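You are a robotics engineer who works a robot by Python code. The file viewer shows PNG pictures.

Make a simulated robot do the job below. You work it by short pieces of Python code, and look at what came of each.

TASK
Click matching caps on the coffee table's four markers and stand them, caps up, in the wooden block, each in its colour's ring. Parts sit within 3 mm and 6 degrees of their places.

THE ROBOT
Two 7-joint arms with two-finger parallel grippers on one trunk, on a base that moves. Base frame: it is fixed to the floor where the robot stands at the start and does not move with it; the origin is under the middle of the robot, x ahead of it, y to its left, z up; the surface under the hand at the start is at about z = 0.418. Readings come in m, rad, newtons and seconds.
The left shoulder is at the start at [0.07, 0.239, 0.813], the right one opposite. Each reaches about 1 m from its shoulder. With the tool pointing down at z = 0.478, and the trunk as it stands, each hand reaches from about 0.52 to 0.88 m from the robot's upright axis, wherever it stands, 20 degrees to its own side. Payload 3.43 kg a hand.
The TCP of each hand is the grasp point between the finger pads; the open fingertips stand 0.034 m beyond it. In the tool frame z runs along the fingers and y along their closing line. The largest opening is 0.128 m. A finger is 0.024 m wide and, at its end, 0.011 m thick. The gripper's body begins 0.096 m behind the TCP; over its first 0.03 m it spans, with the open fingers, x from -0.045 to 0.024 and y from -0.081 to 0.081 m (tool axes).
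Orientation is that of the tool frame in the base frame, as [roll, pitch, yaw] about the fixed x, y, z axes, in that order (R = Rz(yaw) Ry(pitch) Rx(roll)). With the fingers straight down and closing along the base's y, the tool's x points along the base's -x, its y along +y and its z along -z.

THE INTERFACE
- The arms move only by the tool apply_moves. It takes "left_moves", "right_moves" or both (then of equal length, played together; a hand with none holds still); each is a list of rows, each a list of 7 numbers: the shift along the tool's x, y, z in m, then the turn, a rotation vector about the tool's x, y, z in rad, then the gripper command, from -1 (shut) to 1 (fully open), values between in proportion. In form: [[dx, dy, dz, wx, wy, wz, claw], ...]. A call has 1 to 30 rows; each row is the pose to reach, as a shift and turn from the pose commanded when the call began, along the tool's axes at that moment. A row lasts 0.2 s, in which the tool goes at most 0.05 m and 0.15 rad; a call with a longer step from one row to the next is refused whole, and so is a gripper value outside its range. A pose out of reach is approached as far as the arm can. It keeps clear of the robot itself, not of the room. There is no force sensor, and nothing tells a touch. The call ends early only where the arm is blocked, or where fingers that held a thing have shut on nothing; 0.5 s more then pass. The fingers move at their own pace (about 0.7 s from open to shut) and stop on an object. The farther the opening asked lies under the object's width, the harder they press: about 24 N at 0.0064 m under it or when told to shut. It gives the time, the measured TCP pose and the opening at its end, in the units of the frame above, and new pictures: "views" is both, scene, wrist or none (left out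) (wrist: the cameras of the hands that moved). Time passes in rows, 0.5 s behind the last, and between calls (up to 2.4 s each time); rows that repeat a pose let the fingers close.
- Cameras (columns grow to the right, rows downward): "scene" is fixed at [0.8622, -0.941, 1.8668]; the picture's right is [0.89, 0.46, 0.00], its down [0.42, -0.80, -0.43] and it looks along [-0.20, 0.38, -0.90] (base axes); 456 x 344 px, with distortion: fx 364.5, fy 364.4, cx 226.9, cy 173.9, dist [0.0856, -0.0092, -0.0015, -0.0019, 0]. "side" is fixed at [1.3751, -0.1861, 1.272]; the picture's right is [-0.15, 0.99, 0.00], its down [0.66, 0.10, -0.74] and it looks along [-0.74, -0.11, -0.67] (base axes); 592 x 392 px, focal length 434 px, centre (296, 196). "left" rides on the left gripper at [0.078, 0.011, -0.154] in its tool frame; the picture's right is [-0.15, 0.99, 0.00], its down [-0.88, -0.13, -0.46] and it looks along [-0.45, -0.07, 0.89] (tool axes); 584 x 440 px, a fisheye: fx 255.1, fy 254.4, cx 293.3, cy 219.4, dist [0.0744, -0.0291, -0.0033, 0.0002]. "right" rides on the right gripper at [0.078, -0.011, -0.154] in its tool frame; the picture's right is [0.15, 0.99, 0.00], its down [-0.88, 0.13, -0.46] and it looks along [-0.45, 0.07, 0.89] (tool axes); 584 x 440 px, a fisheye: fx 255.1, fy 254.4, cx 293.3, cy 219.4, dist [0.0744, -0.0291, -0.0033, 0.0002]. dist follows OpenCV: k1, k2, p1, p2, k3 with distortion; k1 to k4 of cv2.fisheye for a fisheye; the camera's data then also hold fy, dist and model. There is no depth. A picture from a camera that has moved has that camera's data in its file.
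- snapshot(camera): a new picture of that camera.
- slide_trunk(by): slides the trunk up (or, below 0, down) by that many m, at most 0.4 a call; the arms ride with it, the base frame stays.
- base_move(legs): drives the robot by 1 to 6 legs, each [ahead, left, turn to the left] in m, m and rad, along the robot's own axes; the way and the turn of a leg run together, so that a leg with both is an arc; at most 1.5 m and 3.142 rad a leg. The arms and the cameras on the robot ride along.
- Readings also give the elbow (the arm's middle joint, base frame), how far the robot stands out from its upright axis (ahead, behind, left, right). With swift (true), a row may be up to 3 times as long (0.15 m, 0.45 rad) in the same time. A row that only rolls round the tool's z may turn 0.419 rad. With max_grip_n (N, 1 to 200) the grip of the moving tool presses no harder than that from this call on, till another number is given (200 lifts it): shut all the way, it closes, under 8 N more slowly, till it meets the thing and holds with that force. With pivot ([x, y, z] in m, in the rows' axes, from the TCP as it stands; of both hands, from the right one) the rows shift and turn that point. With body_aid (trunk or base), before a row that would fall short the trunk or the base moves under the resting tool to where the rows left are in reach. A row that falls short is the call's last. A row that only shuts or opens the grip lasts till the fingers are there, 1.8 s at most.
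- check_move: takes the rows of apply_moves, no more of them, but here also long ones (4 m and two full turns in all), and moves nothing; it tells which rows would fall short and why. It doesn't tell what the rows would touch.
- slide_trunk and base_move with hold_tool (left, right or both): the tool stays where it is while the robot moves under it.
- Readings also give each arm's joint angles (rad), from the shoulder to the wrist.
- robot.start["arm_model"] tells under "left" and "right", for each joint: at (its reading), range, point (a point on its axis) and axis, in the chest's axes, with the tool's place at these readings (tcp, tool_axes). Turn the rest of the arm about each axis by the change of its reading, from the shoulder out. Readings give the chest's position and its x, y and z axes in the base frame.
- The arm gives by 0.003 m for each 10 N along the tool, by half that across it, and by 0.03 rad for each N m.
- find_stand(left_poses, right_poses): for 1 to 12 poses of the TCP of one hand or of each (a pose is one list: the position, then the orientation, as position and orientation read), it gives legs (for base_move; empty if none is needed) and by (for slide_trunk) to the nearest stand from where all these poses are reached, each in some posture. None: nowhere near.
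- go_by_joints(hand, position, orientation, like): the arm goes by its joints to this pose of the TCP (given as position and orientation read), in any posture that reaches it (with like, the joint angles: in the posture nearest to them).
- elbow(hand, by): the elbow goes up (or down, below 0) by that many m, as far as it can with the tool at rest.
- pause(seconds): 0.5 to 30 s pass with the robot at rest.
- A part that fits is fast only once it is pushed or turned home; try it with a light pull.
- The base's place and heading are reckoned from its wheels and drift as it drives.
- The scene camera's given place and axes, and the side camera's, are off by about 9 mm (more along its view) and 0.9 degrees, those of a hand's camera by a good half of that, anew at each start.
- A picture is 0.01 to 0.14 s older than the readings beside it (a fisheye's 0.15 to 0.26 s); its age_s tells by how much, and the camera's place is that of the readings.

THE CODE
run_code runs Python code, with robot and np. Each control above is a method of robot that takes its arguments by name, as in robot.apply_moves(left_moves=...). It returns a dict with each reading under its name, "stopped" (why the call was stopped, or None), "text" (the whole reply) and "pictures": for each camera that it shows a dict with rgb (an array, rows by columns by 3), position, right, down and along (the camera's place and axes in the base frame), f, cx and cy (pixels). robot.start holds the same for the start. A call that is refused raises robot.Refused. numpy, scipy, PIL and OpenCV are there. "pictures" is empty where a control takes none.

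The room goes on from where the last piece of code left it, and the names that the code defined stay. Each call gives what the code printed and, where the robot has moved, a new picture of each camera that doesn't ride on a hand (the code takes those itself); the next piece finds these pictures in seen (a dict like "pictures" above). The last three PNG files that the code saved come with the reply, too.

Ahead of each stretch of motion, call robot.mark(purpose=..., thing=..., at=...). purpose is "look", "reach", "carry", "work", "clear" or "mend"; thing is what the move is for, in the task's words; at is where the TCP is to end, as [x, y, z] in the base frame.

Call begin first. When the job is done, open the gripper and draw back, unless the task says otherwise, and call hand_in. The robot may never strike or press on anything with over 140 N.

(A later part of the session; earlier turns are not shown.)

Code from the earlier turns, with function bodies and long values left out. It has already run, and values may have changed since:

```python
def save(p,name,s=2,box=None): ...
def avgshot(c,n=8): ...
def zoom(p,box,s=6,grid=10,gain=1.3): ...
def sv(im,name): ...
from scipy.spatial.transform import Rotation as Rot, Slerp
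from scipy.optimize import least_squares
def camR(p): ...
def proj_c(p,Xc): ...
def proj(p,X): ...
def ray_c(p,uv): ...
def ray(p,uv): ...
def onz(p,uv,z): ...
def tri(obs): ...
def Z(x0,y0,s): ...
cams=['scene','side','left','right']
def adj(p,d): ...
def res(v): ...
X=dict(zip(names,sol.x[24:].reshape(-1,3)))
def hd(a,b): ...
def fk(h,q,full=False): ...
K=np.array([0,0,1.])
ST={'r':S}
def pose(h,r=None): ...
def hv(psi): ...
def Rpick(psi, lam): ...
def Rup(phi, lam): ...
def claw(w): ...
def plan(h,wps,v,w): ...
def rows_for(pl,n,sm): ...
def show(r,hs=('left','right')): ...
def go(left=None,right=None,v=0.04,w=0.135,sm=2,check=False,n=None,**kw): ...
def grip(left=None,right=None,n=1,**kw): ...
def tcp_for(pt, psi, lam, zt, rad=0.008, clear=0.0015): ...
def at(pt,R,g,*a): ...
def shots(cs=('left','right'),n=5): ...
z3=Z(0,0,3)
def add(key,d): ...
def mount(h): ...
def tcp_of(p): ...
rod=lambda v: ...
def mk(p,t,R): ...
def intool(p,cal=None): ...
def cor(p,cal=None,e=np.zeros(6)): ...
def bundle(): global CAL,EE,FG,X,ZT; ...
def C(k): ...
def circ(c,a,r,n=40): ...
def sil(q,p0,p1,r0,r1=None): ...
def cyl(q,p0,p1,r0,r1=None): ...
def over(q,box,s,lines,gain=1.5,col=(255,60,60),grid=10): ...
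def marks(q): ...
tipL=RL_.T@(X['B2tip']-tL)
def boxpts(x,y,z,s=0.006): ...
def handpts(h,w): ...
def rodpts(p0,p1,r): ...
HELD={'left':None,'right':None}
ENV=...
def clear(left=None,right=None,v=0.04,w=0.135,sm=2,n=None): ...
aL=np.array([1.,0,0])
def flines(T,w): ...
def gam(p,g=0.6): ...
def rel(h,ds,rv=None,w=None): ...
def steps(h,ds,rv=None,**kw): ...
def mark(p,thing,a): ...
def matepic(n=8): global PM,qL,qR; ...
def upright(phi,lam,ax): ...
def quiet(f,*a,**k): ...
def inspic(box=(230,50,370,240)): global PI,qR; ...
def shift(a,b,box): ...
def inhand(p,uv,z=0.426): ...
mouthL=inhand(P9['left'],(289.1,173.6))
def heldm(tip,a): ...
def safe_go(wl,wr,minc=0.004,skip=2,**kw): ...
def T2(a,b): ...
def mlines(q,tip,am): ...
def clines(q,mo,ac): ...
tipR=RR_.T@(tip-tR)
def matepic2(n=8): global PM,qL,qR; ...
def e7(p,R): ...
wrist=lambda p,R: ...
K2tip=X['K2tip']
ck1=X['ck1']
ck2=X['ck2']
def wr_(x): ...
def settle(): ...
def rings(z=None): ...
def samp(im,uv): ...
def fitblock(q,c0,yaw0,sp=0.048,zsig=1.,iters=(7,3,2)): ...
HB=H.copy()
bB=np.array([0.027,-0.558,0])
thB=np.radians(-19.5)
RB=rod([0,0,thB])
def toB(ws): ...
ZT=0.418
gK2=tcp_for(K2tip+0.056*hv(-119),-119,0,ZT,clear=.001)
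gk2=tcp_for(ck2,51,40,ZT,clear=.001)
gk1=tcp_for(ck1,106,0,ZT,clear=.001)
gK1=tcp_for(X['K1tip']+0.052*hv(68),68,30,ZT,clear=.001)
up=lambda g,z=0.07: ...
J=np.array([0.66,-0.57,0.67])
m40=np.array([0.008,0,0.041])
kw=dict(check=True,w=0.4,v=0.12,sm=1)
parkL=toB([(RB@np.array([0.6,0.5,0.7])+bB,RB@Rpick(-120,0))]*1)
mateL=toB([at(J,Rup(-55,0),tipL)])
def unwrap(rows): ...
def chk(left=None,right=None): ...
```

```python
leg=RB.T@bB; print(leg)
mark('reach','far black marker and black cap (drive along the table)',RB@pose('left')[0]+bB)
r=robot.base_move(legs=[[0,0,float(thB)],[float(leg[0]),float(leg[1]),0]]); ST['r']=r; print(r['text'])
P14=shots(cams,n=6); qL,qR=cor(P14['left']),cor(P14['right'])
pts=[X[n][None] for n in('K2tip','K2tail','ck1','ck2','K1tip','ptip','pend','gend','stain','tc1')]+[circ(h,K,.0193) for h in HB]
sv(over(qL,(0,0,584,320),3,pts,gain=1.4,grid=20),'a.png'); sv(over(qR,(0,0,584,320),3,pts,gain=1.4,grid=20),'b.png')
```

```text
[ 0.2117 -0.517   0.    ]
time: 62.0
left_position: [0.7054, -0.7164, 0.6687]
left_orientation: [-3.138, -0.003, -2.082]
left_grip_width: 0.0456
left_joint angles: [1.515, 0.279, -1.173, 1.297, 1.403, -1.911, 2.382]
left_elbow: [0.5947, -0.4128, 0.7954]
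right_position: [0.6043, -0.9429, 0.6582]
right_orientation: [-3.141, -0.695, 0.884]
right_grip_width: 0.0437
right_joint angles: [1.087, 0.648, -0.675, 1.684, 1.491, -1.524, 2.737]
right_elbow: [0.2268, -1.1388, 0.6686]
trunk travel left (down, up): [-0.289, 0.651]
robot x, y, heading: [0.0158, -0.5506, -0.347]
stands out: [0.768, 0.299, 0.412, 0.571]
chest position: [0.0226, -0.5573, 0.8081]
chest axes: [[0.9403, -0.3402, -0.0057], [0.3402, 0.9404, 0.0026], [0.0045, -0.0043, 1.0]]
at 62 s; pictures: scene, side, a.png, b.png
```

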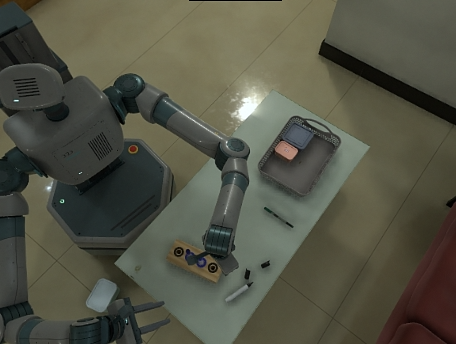

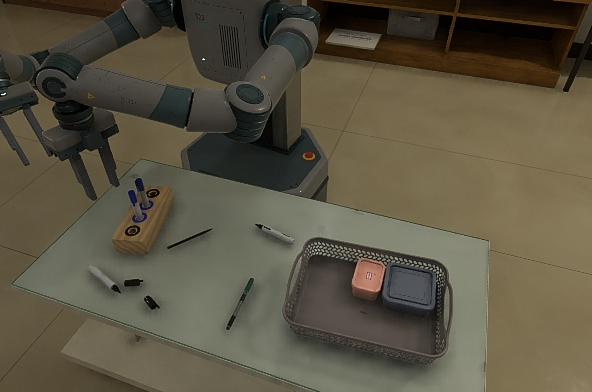

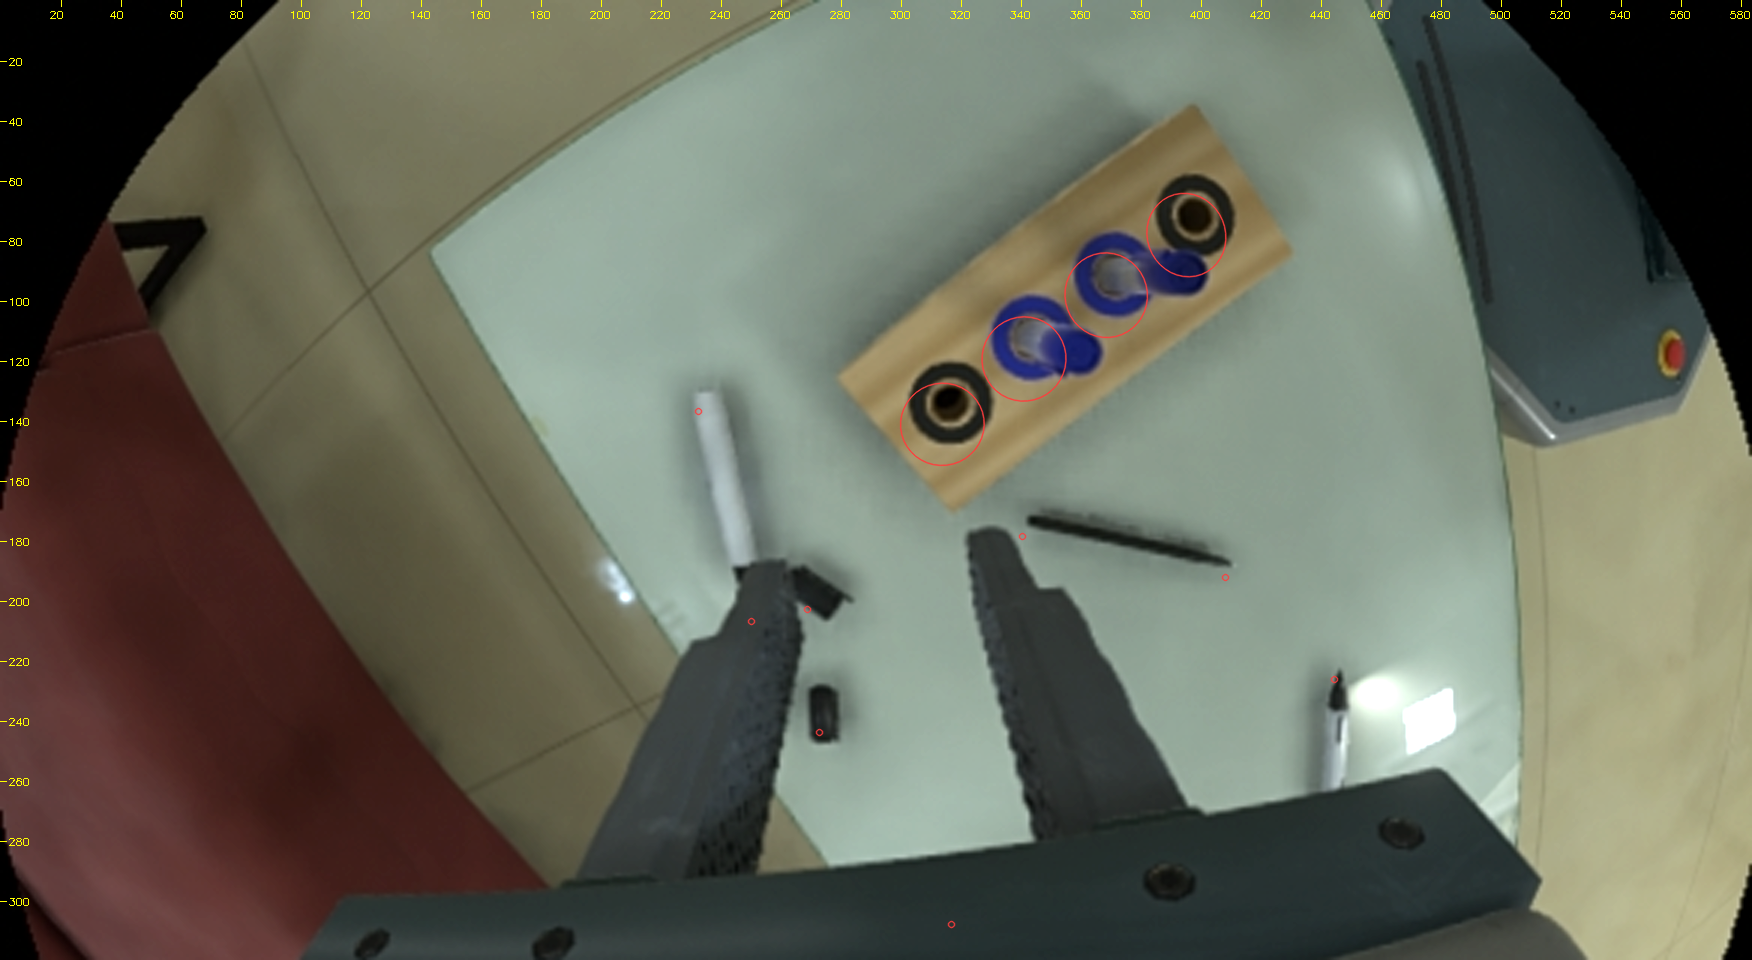

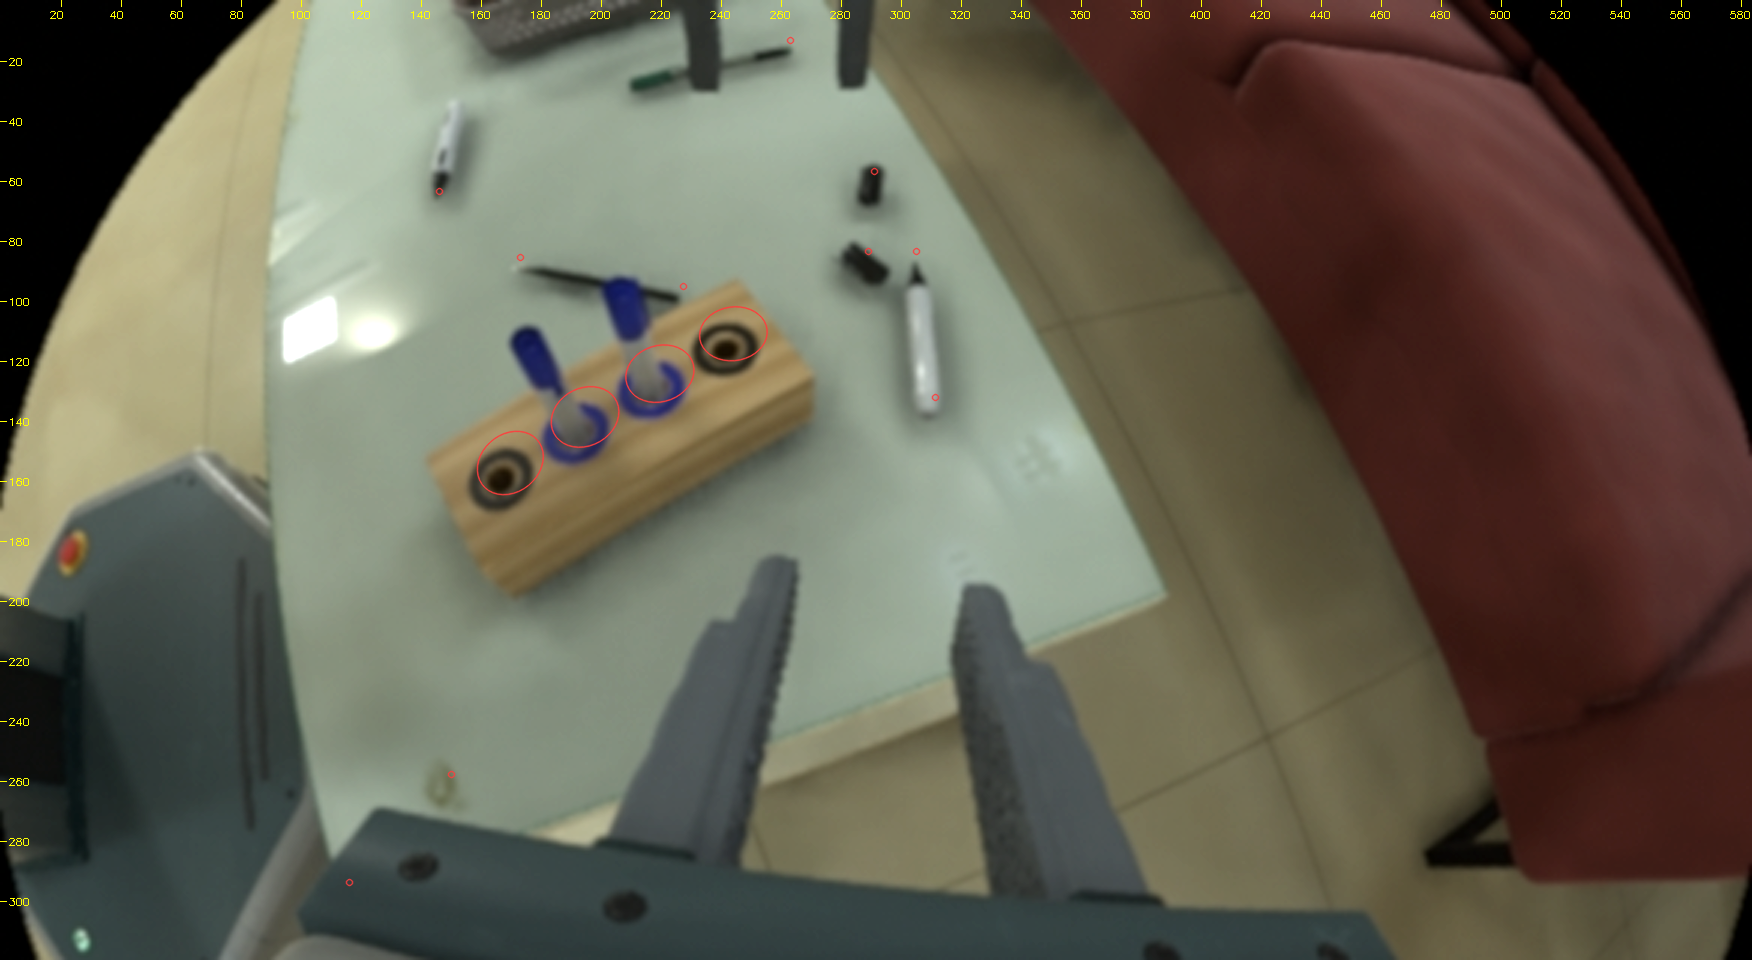

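```python
pairs=[(HB[0],qL,z3(1195,215)),(HB[3],qL,z3(951,402)),(X['ptip'],qL,z3(1232,564)),(X['pend'],qL,z3(1028,520)),(X['K1tip'],qL,z3(1340,669)),(X['ck2'],qL,z3(823,714)),
(HB[0],qR,z3(501,479)),(HB[3],qR,z3(725,349)),(X['ck2'],qR,z3(871,186)),(X['K2tip'],qR,z3(916,263)),(X['gend'],qR,z3(793,49)),(X['stain'],qR,z3(441,783))]
def register(pairs):
    A=np.array([p[0] for p in pairs]); B=np.array([onz(q,u,p[2]+(0.001 if p[2]<0.45 else 0)) for p,q,u in pairs]); B[:,2]=A[:,2]
    c=A.mean(0); f=lambda v:((A-c)@rod([0,0,v[2]]).T+c+[v[0],v[1],0]-B)[:,:2].ravel()
    s=least_squares(f,np.zeros(3)); print('shift',s.x,'res mm',s.fun*1000)
    return lambda p:(np.array(p)-c)@rod([0,0,s.x[2]]).T+c+[s.x[0],s.x[1],0]
T=register(pairs)
XB={n:T(x) for n,x in X.items()}; HB0=HB.copy(); HB=T(HB); ENV={k:T(e) for k,e in ENV.items()}
psiL=float(hd(XB['K2tip'],XB['K2tail'])[0]); print(psiL)
pL,RL=tcp_for(XB['K2tip']+0.056*hv(psiL),psiL,0,ZT,clear=.001)
mark('reach','far black marker',pL)
r=safe_go([(pL+0.10*K-[0.01,0,0],RL),(pL+0.06*K,RL,None,0.025)],None); settle()
P15=shots(n=6); qL,qR=cor(P15['left']),cor(P15['right'])
sv(over(qL,(220,80,380,290),6,mlines(qL,XB['K2tip']+0.002*K,hv(psiL))),'a.png')
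```

```text
shift [-0.0084 -0.0077 -0.0155] res mm [-0.9782 -0.2249 -0.1358 -1.9381  0.0348 -0.7234 -0.5702 -1.4732  0.8966  0.1225  2.6772 -1.1262 -1.4426  1.3061 -0.4331  0.0503  3.8669  2.9306 -1.7221
 -0.4273  1.4164  4.2196 -3.6099 -2.716 ]
-119.7
8 rows: every row is in reach
left err mm [-1.5239  0.8654  0.9   ] deg [ 0.0044 -0.1077 -0.1628]
t 64.0 stopped None chest [0.0225, -0.5535, 0.8066]
  left [0.7914, -0.7394, 0.5139] [-3.14, 0.001, -2.092] w 0.0456 q [1.435, 0.124, -1.379, 0.773, 1.347, -1.59, 2.032] elb [0.573, -0.4764, 0.7526]
at 65 s; pictures: scene, side, a.png
```

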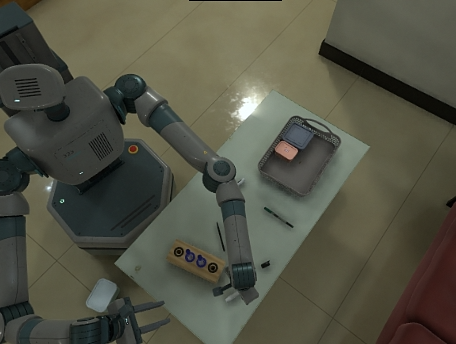

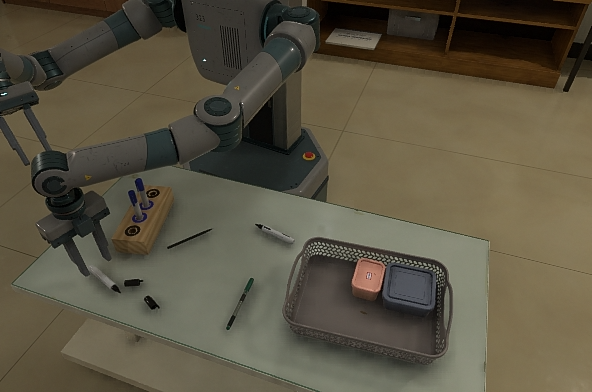

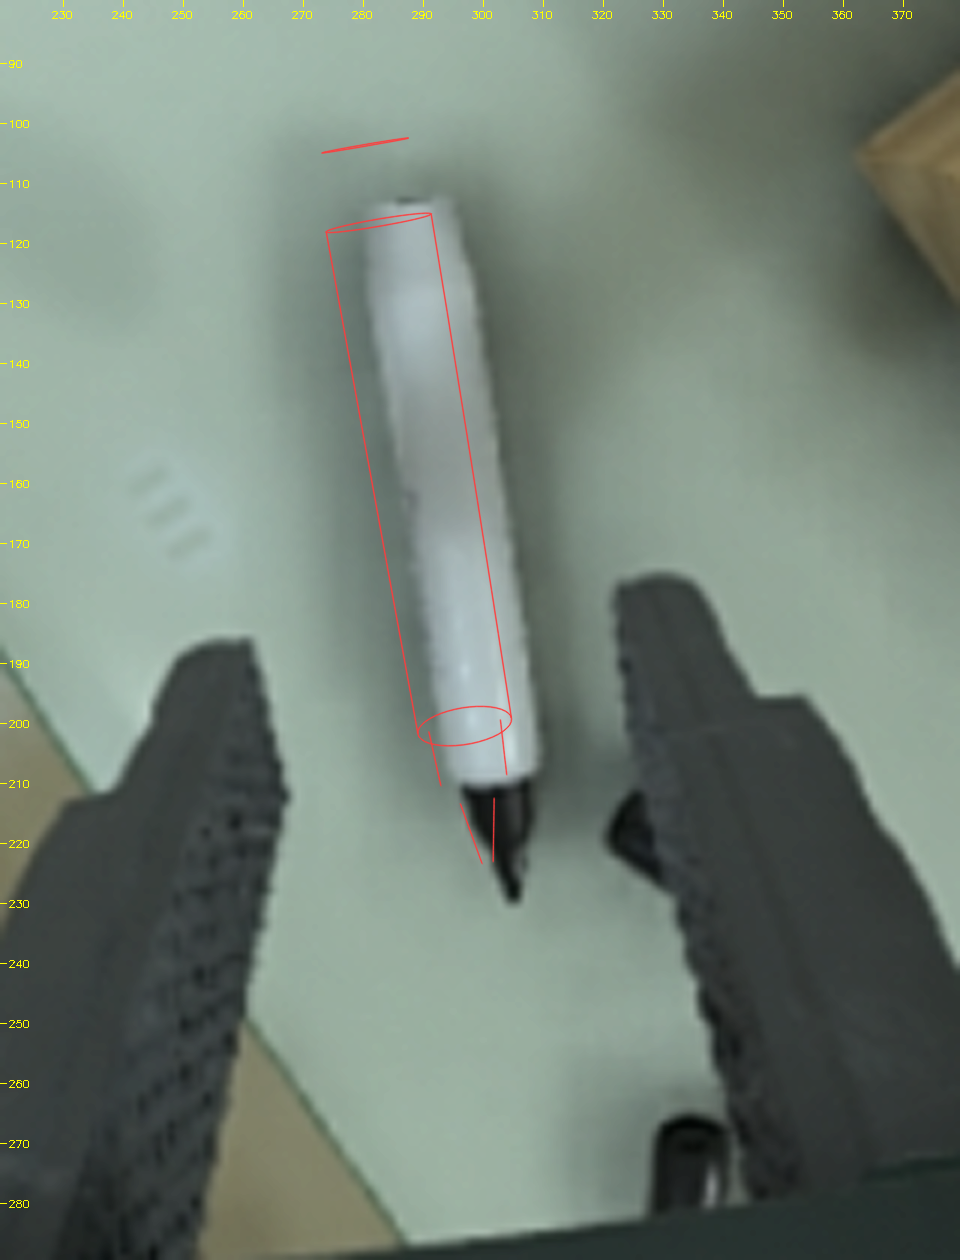

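```python
z6=Z(220,80,6)
HL=fitblock(qL,HB0.mean(0)+[-0.008,0.002,0],0.025,iters=(10,4,2)); HR=fitblock(qR,HB0.mean(0)+[-0.008,0.002,0],0.025,iters=(5,3,2))
a1,a2,a3=[onz(qL,z6(*u),0.4262) for u in[(515,906),(497,774),(410,201)]]; print(a1,a2,a3,hd(a1,a3),hd(a2,a3))
sv(over(qL,(0,0,584,320),3,[circ(h,K,.0193) for h in HL],gain=1.4,grid=20),'a.png'); sv(over(qR,(100,0,400,280),5,[circ(h,K,.0193) for h in HR],gain=1.4,grid=20),'b.png')
```

```text
fit n [17 31 40 48] rms 0.21 yaw 1.97 r [ 0.0193 -0.0653] sd [0.0001 0.0001 0.0002]
[[ 0.5213 -0.7155  0.4677]
 [ 0.5693 -0.7138  0.4677]
 [ 0.6173 -0.7122  0.4677]
 [ 0.6653 -0.7105  0.4677]]
fit n [48 38 38 48] rms 0.159 yaw 2.02 r [0.0187 0.0261] sd [0.0001 0.0003 0.0004]
[[ 0.5199 -0.7155  0.4678]
 [ 0.5679 -0.7138  0.4678]
 [ 0.6159 -0.7121  0.4678]
 [ 0.6638 -0.7104  0.4678]]
[ 0.8222 -0.6814  0.4262] [ 0.8085 -0.7043  0.4262] [ 0.7593 -0.7884  0.4262] (np.float64(-120.5), np.float64(0.1241)) (np.float64(-120.3), np.float64(0.0974))
at 65 s; pictures: a.png, b.png
```

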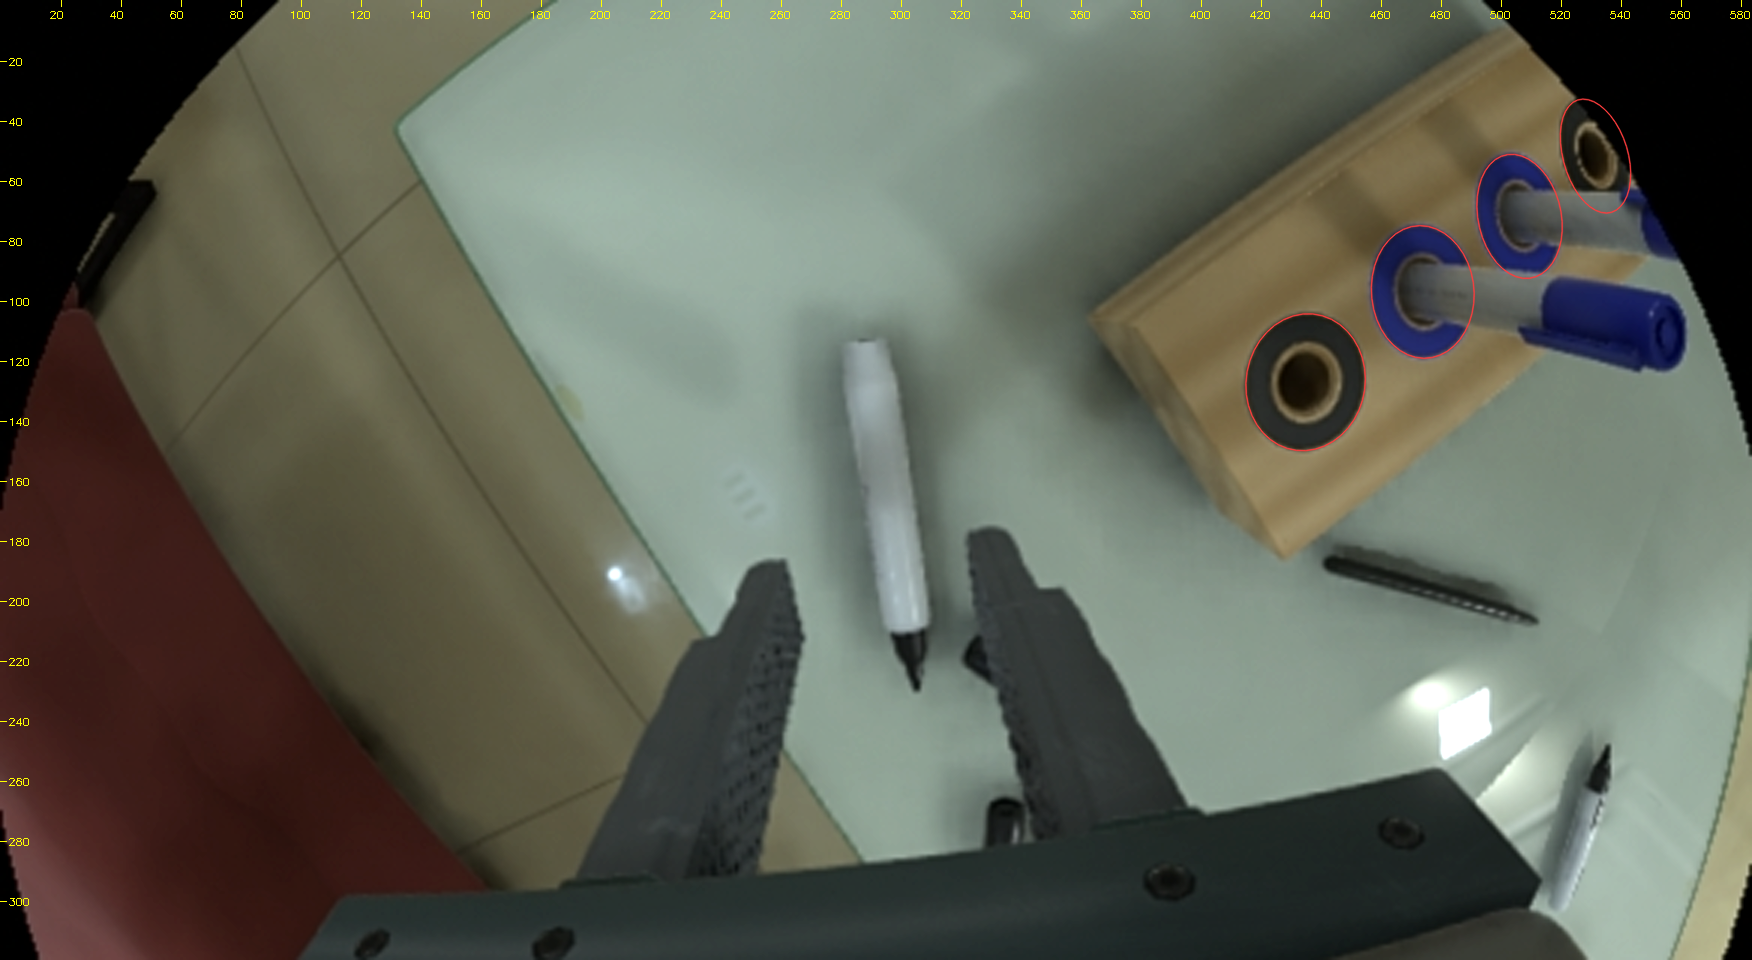

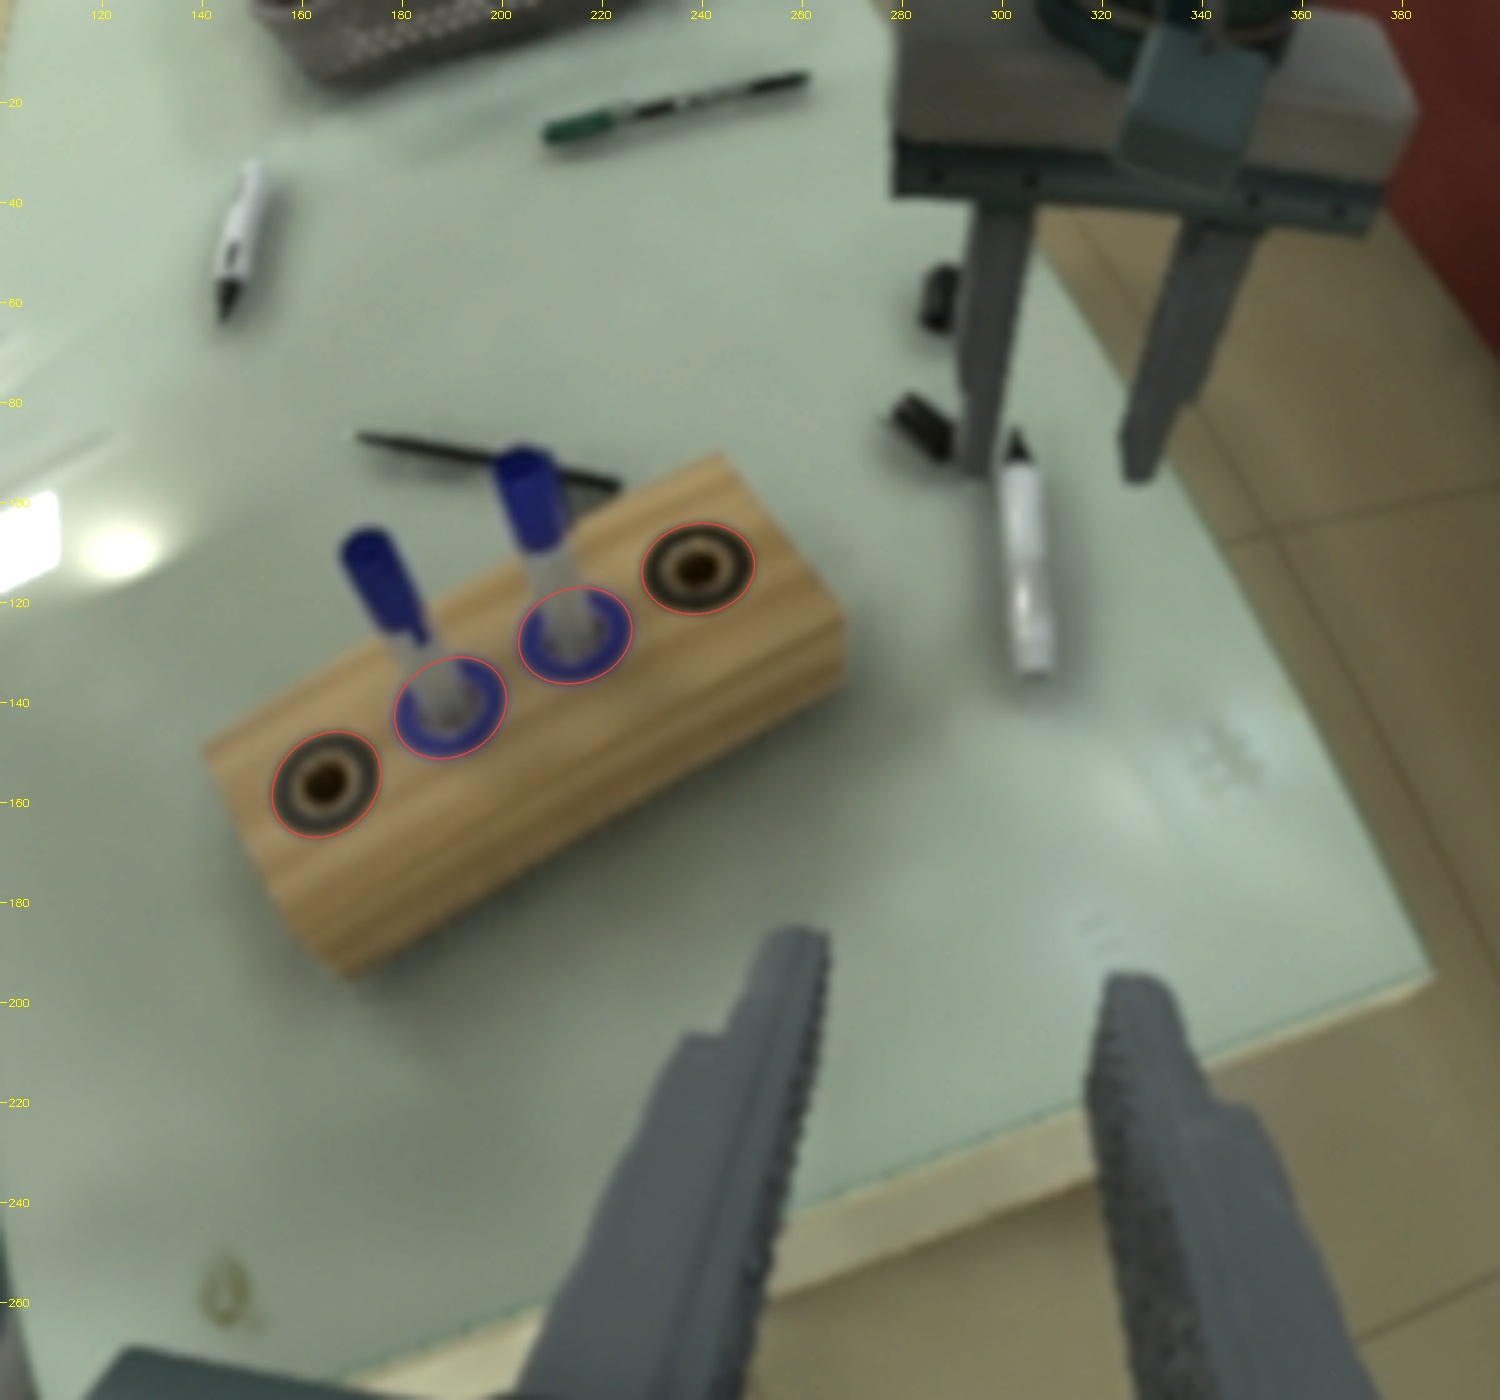

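```python
HB=(HL+HR)/2
def mkT(H0,H1):
    a=np.arctan2(*(H1[3]-H1[0])[1::-1])-np.arctan2(*(H0[3]-H0[0])[1::-1]); c0,c1=H0.mean(0)*[1,1,0],H1.mean(0)*[1,1,0]
    return lambda p:(np.array(p)-c0)@rod([0,0,a]).T+c1
def setenv(HB):
    global XB,ENV
    T=mkT(HB0+[-0.001,0.001,0],HB); XB={n:T(x) for n,x in X.items()}
    ENV={'basket':T(boxpts((0,0.27),(-0.055,0.35),(0.417,0.492),.01)@rod([0,0,-0.095]).T+[0.640,-0.237,0]),'handle':T(boxpts((0.68,0.85),(-0.315,-0.265),(0.47,0.525),.01)),'block':T(boxpts((0.495,0.708),(-0.76,-0.666),(0.417,0.468),.005))}
    for i in FULL: ENV['m%d'%(i+1)]=rodpts(HB[i],HB[i]+0.092*K,.0105)
FULL=[1,2]; setenv(HB)
psiL=-120.4
pL,RL=tcp_for(a2+0.0295*hv(psiL),psiL,0,ZT,clear=.0007)
mark('reach','far black marker',pL)
r=safe_go([(pL+0.03*K,RL,0.038),(pL,RL,0.034)],None,minc=0,v=0.02)
r=grip(left=0)
P16=shots(('left',),n=5); sv(zoom(P16['left'],(250,100,340,280),6,gain=1.6),'c.png')
```

```text
6 rows: every row is in reach
left-table [58, 47, 33, 17, 6, 2]
left-block [59, 60, 57, 56, 57, 57]
left err mm [ 0.0591 -1.7585  0.5   ] deg [-0.1536 -0.1486  0.0217]
t 66.9 stopped None chest [0.0225, -0.5535, 0.8066]
  left [0.7937, -0.7315, 0.4532] [-3.138, -0.001, -2.101] w 0.0341 q [1.353, 0.12, -1.379, 0.733, 1.302, -1.51, 1.984] elb [0.567, -0.4734, 0.7158]
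t 67.7 stopped None chest [0.0225, -0.5535, 0.8066]
  left [0.7933, -0.7311, 0.453] [-3.138, 0.0, -2.101] w 0.0146 q [1.353, 0.122, -1.379, 0.735, 1.302, -1.511, 1.986] elb [0.567, -0.4734, 0.7158]
  right [0.6016, -0.9426, 0.6587] [-3.141, -0.693, 0.888] w 0.0437 q [1.093, 0.648, -0.675, 1.682, 1.494, -1.527, 2.738] elb [0.2255, -1.1416, 0.6646]
at 68 s; pictures: scene, side, c.png
```

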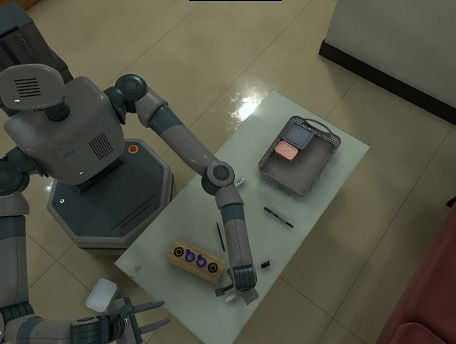

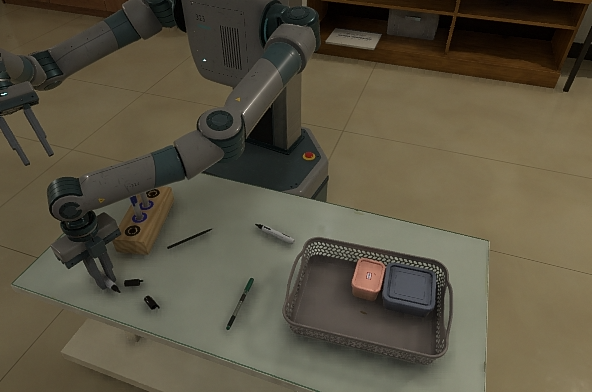

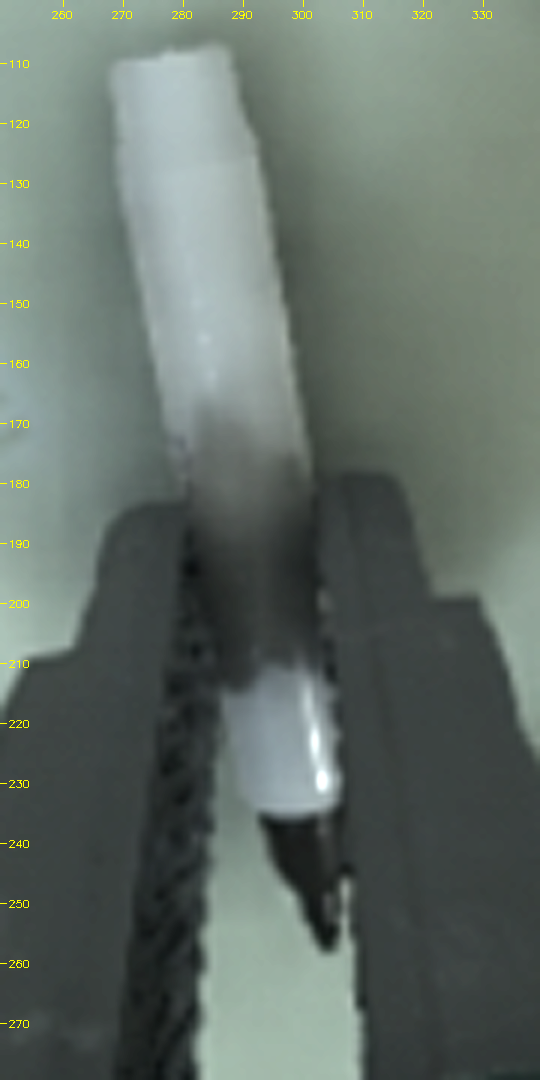

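```python
tipL=inhand(P16['left'],(304.0,258.3),0.4262); print(tipL); HELD['left']=heldm(tipL,aL)
J=np.array([0.66,-0.56,0.675]); FL,FR=-55,35
tl,Rl=pose('left'); tr_,Rr=pose('right')
psiR=52; pR,RR=tcp_for(XB['ck2']-0.002*hv(psiR),psiR,40,ZT,clear=.001)
wl=[(tl+0.07*K,Rl),at(J,Rup(FL,0),tipL)]
wr=[(np.array([0.68,-0.86,0.645]),RR,None,0.016),(np.array([0.78,-0.68,0.56]),RR),(pR+0.06*K-0.008*hv(psiR),RR,None,0.03)]
mark('reach','far black cap (right hand); the left carries the black marker',pR)
r=safe_go(wl,wr,minc=0.015); settle()
P17=shots(n=6); qL,qR=cor(P17['left']),cor(P17['right'])
sv(over(gam(qR),(240,160,340,250),11,clines(qR,XB['ck2']+0.016*hv(psiR),hv(psiR)),gain=1.2),'a.png'); sv(zoom(qL,(0,0,584,320),2,grid=40),'b.png')
```

```text
[-0.0567  0.      0.0265]
22 rows: every row is in reach
left-table [12, 41, 66, 73, 75, 76, 78, 79, 81, 83, 86, 88, 91, 95, 99, 103, 108, 105, 100, 97, 96, 96]
left-block [60, 60, 59, 52, 45, 39, 35, 33, 32, 33, 35, 37, 43, 51, 61, 71, 82, 93, 105, 116, 125, 128]
hands [144, 135, 121, 107, 93, 85, 93, 113, 101, 97, 100, 104, 93, 74, 64, 61, 67, 56, 54, 64, 70, 72]
left err mm [ 1.6801 -1.562   1.3257] deg [-0.1032  0.3156 -0.0612]
right err mm [3.5013 0.7712 1.441 ] deg [ 0.1906 -0.1161 -0.0681]
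t 73.4 stopped None chest [0.0226, -0.5508, 0.8093]
  left [0.6465, -0.5399, 0.6196] [-1.865, 1.565, -2.826] w 0.0146 q [1.159, 1.234, -1.71, 2.276, -0.951, -0.586, 2.138] elb [0.4476, -0.0332, 0.7355]
  right [0.8261, -0.6198, 0.5142] [-3.141, -0.702, 0.906] w 0.0437 q [1.183, -0.168, -0.916, 0.757, 1.147, -1.115, 2.559] elb [0.407, -0.845, 0.6709]
at 74 s; pictures: scene, side, a.png, b.png
```

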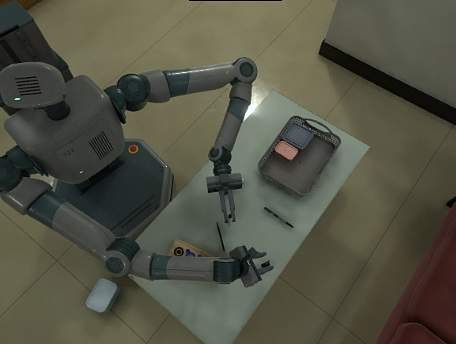

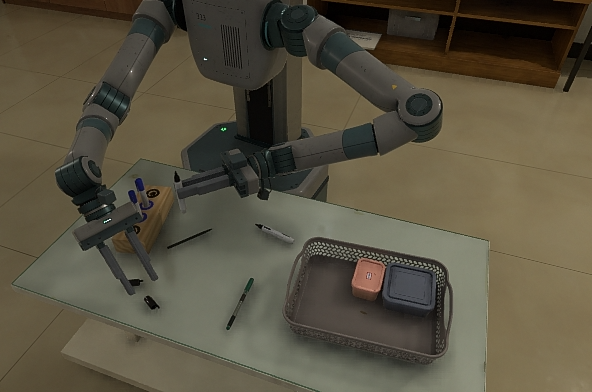

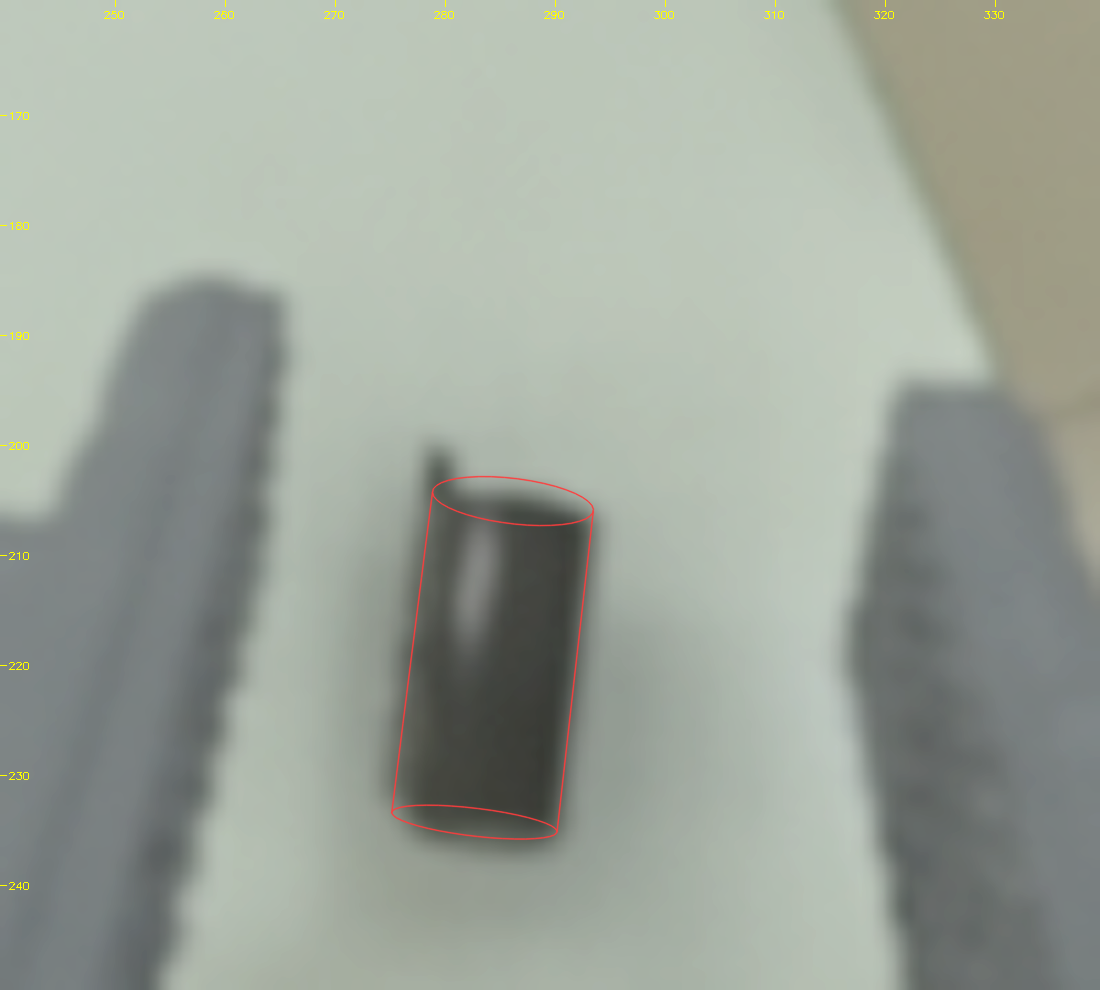

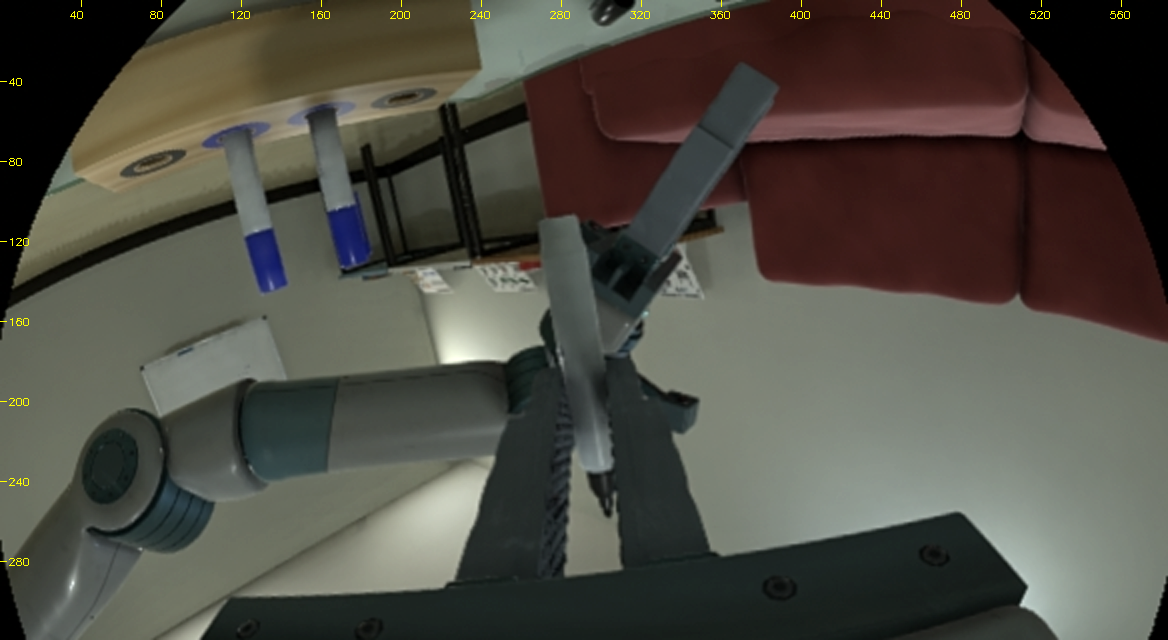

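```python
z11=Z(240,160,11)
c1,c2=onz(qR,z11(514,514),0.426),onz(qR,z11(474,832),0.426); print(hd(c2,c1)); cc=(c1+c2)/2
psiR=51.6; pR,RR=tcp_for(cc-0.002*hv(psiR)+0.0009*hv(psiR+90),psiR,40,ZT,clear=.0003)
mark('reach','far black cap',pR)
r=safe_go(None,[(pR+0.03*K,RR,0.038),(pR,RR,0.034)],minc=-0.001,v=0.02)
r=grip(right=0)
P18=shots(n=5); sv(zoom(gam(P18['right']),(250,160,340,260),9,gain=1.3),'c.png'); sv(zoom(P18['left'],(0,0,584,320),2,grid=40),'b.png')
```

```text
(np.float64(51.7), np.float64(0.0318))
6 rows: every row is in reach
right-table [59, 48, 33, 17, 5, 1]
right-block [100, 90, 78, 67, 59, 56]
right-m3 [84, 79, 71, 64, 59, 57]
right err mm [ 0.4479 -1.3553  0.041 ] deg [ 0.1098  0.058  -0.1102]
t 75.5 stopped None chest [0.0224, -0.5508, 0.8093]
  right [0.8268, -0.6159, 0.4521] [-3.139, -0.699, 0.897] w 0.0357 q [1.127, -0.213, -0.904, 0.627, 1.134, -1.025, 2.454] elb [0.4033, -0.8193, 0.6499]
t 76.0 stopped None chest [0.0223, -0.5508, 0.8093]
  left [0.6467, -0.5389, 0.6189] [-1.833, 1.566, -2.793] w 0.0146 q [1.159, 1.234, -1.709, 2.274, -0.949, -0.585, 2.138] elb [0.4476, -0.0332, 0.7355]
  right [0.8281, -0.6162, 0.4523] [-3.14, -0.699, 0.897] w 0.0175 q [1.129, -0.215, -0.902, 0.623, 1.134, -1.025, 2.452] elb [0.4023, -0.8205, 0.6503]
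at 76 s; pictures: scene, side, c.png, b.png
```

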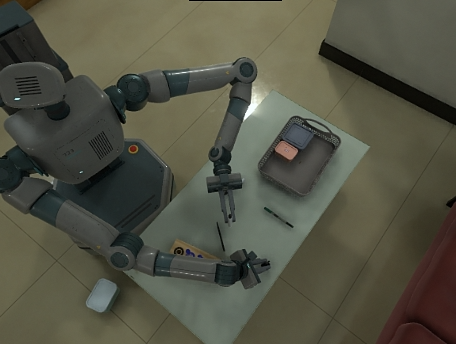

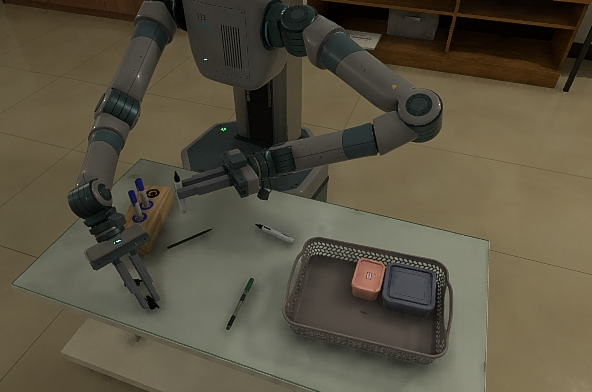

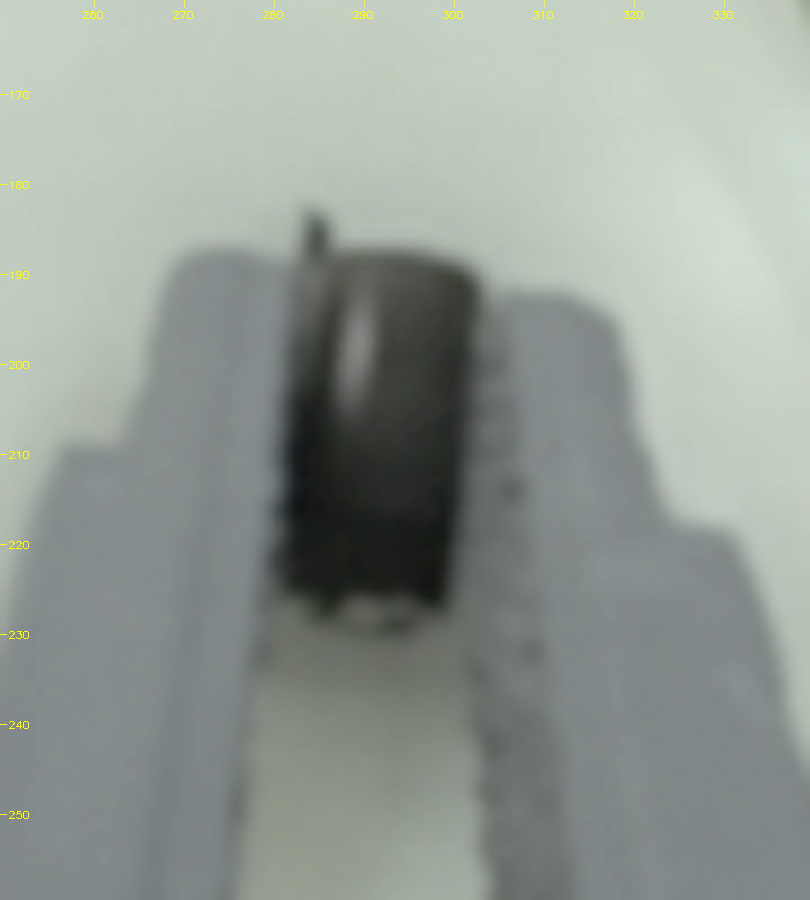

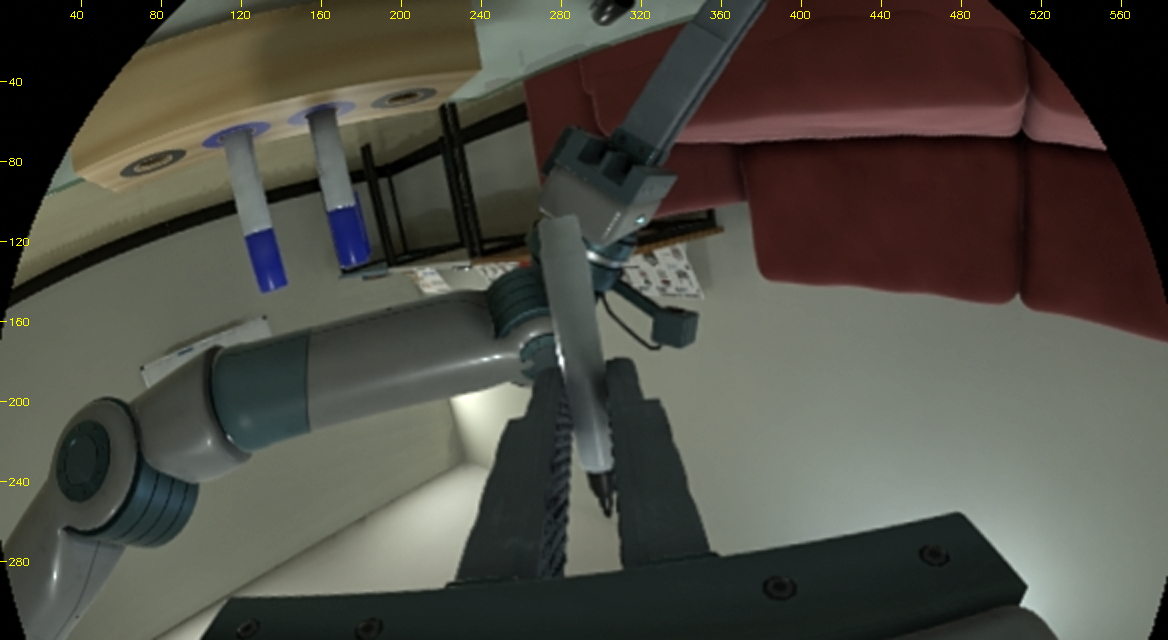

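```python
mouthR=inhand(P18['right'],(293.9,190.2),0.426); aR40=np.array([np.cos(np.radians(40)),0,np.sin(np.radians(40))]); print(mouthR)
HELD['right']=rodpts(mouthR,mouthR-.034*aR40,.008)
tL,RL_=cor(P18['left'])['T']; Jt=tL+RL_@tipL
tr_,Rr=pose('right'); Re=Rup(FR,40); rv=Rot.from_matrix(Re@Rr.T).as_rotvec(); print(np.degrees(rv),Jt)
wr=[(tr_+0.06*K,Rr),at(np.array([0.77,-0.60,0.65]),rod(rv/2)@Rr,mouthR),at(Jt+0.04*K,Re,mouthR),at(Jt+0.009*K,Re,mouthR,None,0.012)]
mark('carry','black cap, to just above the black marker tip',wr[-1][0])
r=safe_go(None,wr); settle()
P19=shots(n=10); qL,qR=cor(P19['left']),cor(P19['right'])
sv(np.hstack([zoom(gam(qL),(275,220,325,295),14,gain=1.5),zoom(gam(qR),(270,140,320,215),14,gain=1.4)]),'a.png')
sv(np.hstack([zoom(gam(qL),(250,100,330,290),6),zoom(gam(qR),(260,55,340,245),6)]),'b.png')
```

```text
[0.0083 0.0008 0.042 ]
[-87.2176 -82.0789 118.4409] [ 0.6616 -0.561   0.6765]
28 rows: every row is in reach
right-table [11, 40, 67, 82, 96, 111, 125, 140, 155, 171, 187, 203, 219, 228, 235, 240, 247, 253, 260, 267, 275, 282, 289, 295, 292, 281, 272, 268]
hands [76, 72, 66, 60, 57, 55, 55, 59, 67, 78, 86, 86, 86, 83, 78, 71, 62, 54, 45, 38, 33, 31, 33, 37, 34, 23, 14, 11]
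right err mm [-3.8515  1.072  -1.3319] deg [-0.1024  0.1846 -0.0469]
t 82.1 stopped None chest [0.0222, -0.5511, 0.8089]
  right [0.6362, -0.5759, 0.7175] [3.141, 0.869, -2.532] w 0.0175 q [1.55, 0.199, -1.37, 1.911, 0.995, -1.136, 0.841] elb [0.3851, -0.9952, 0.8055]
at 83 s; pictures: scene, side, a.png, b.png
```

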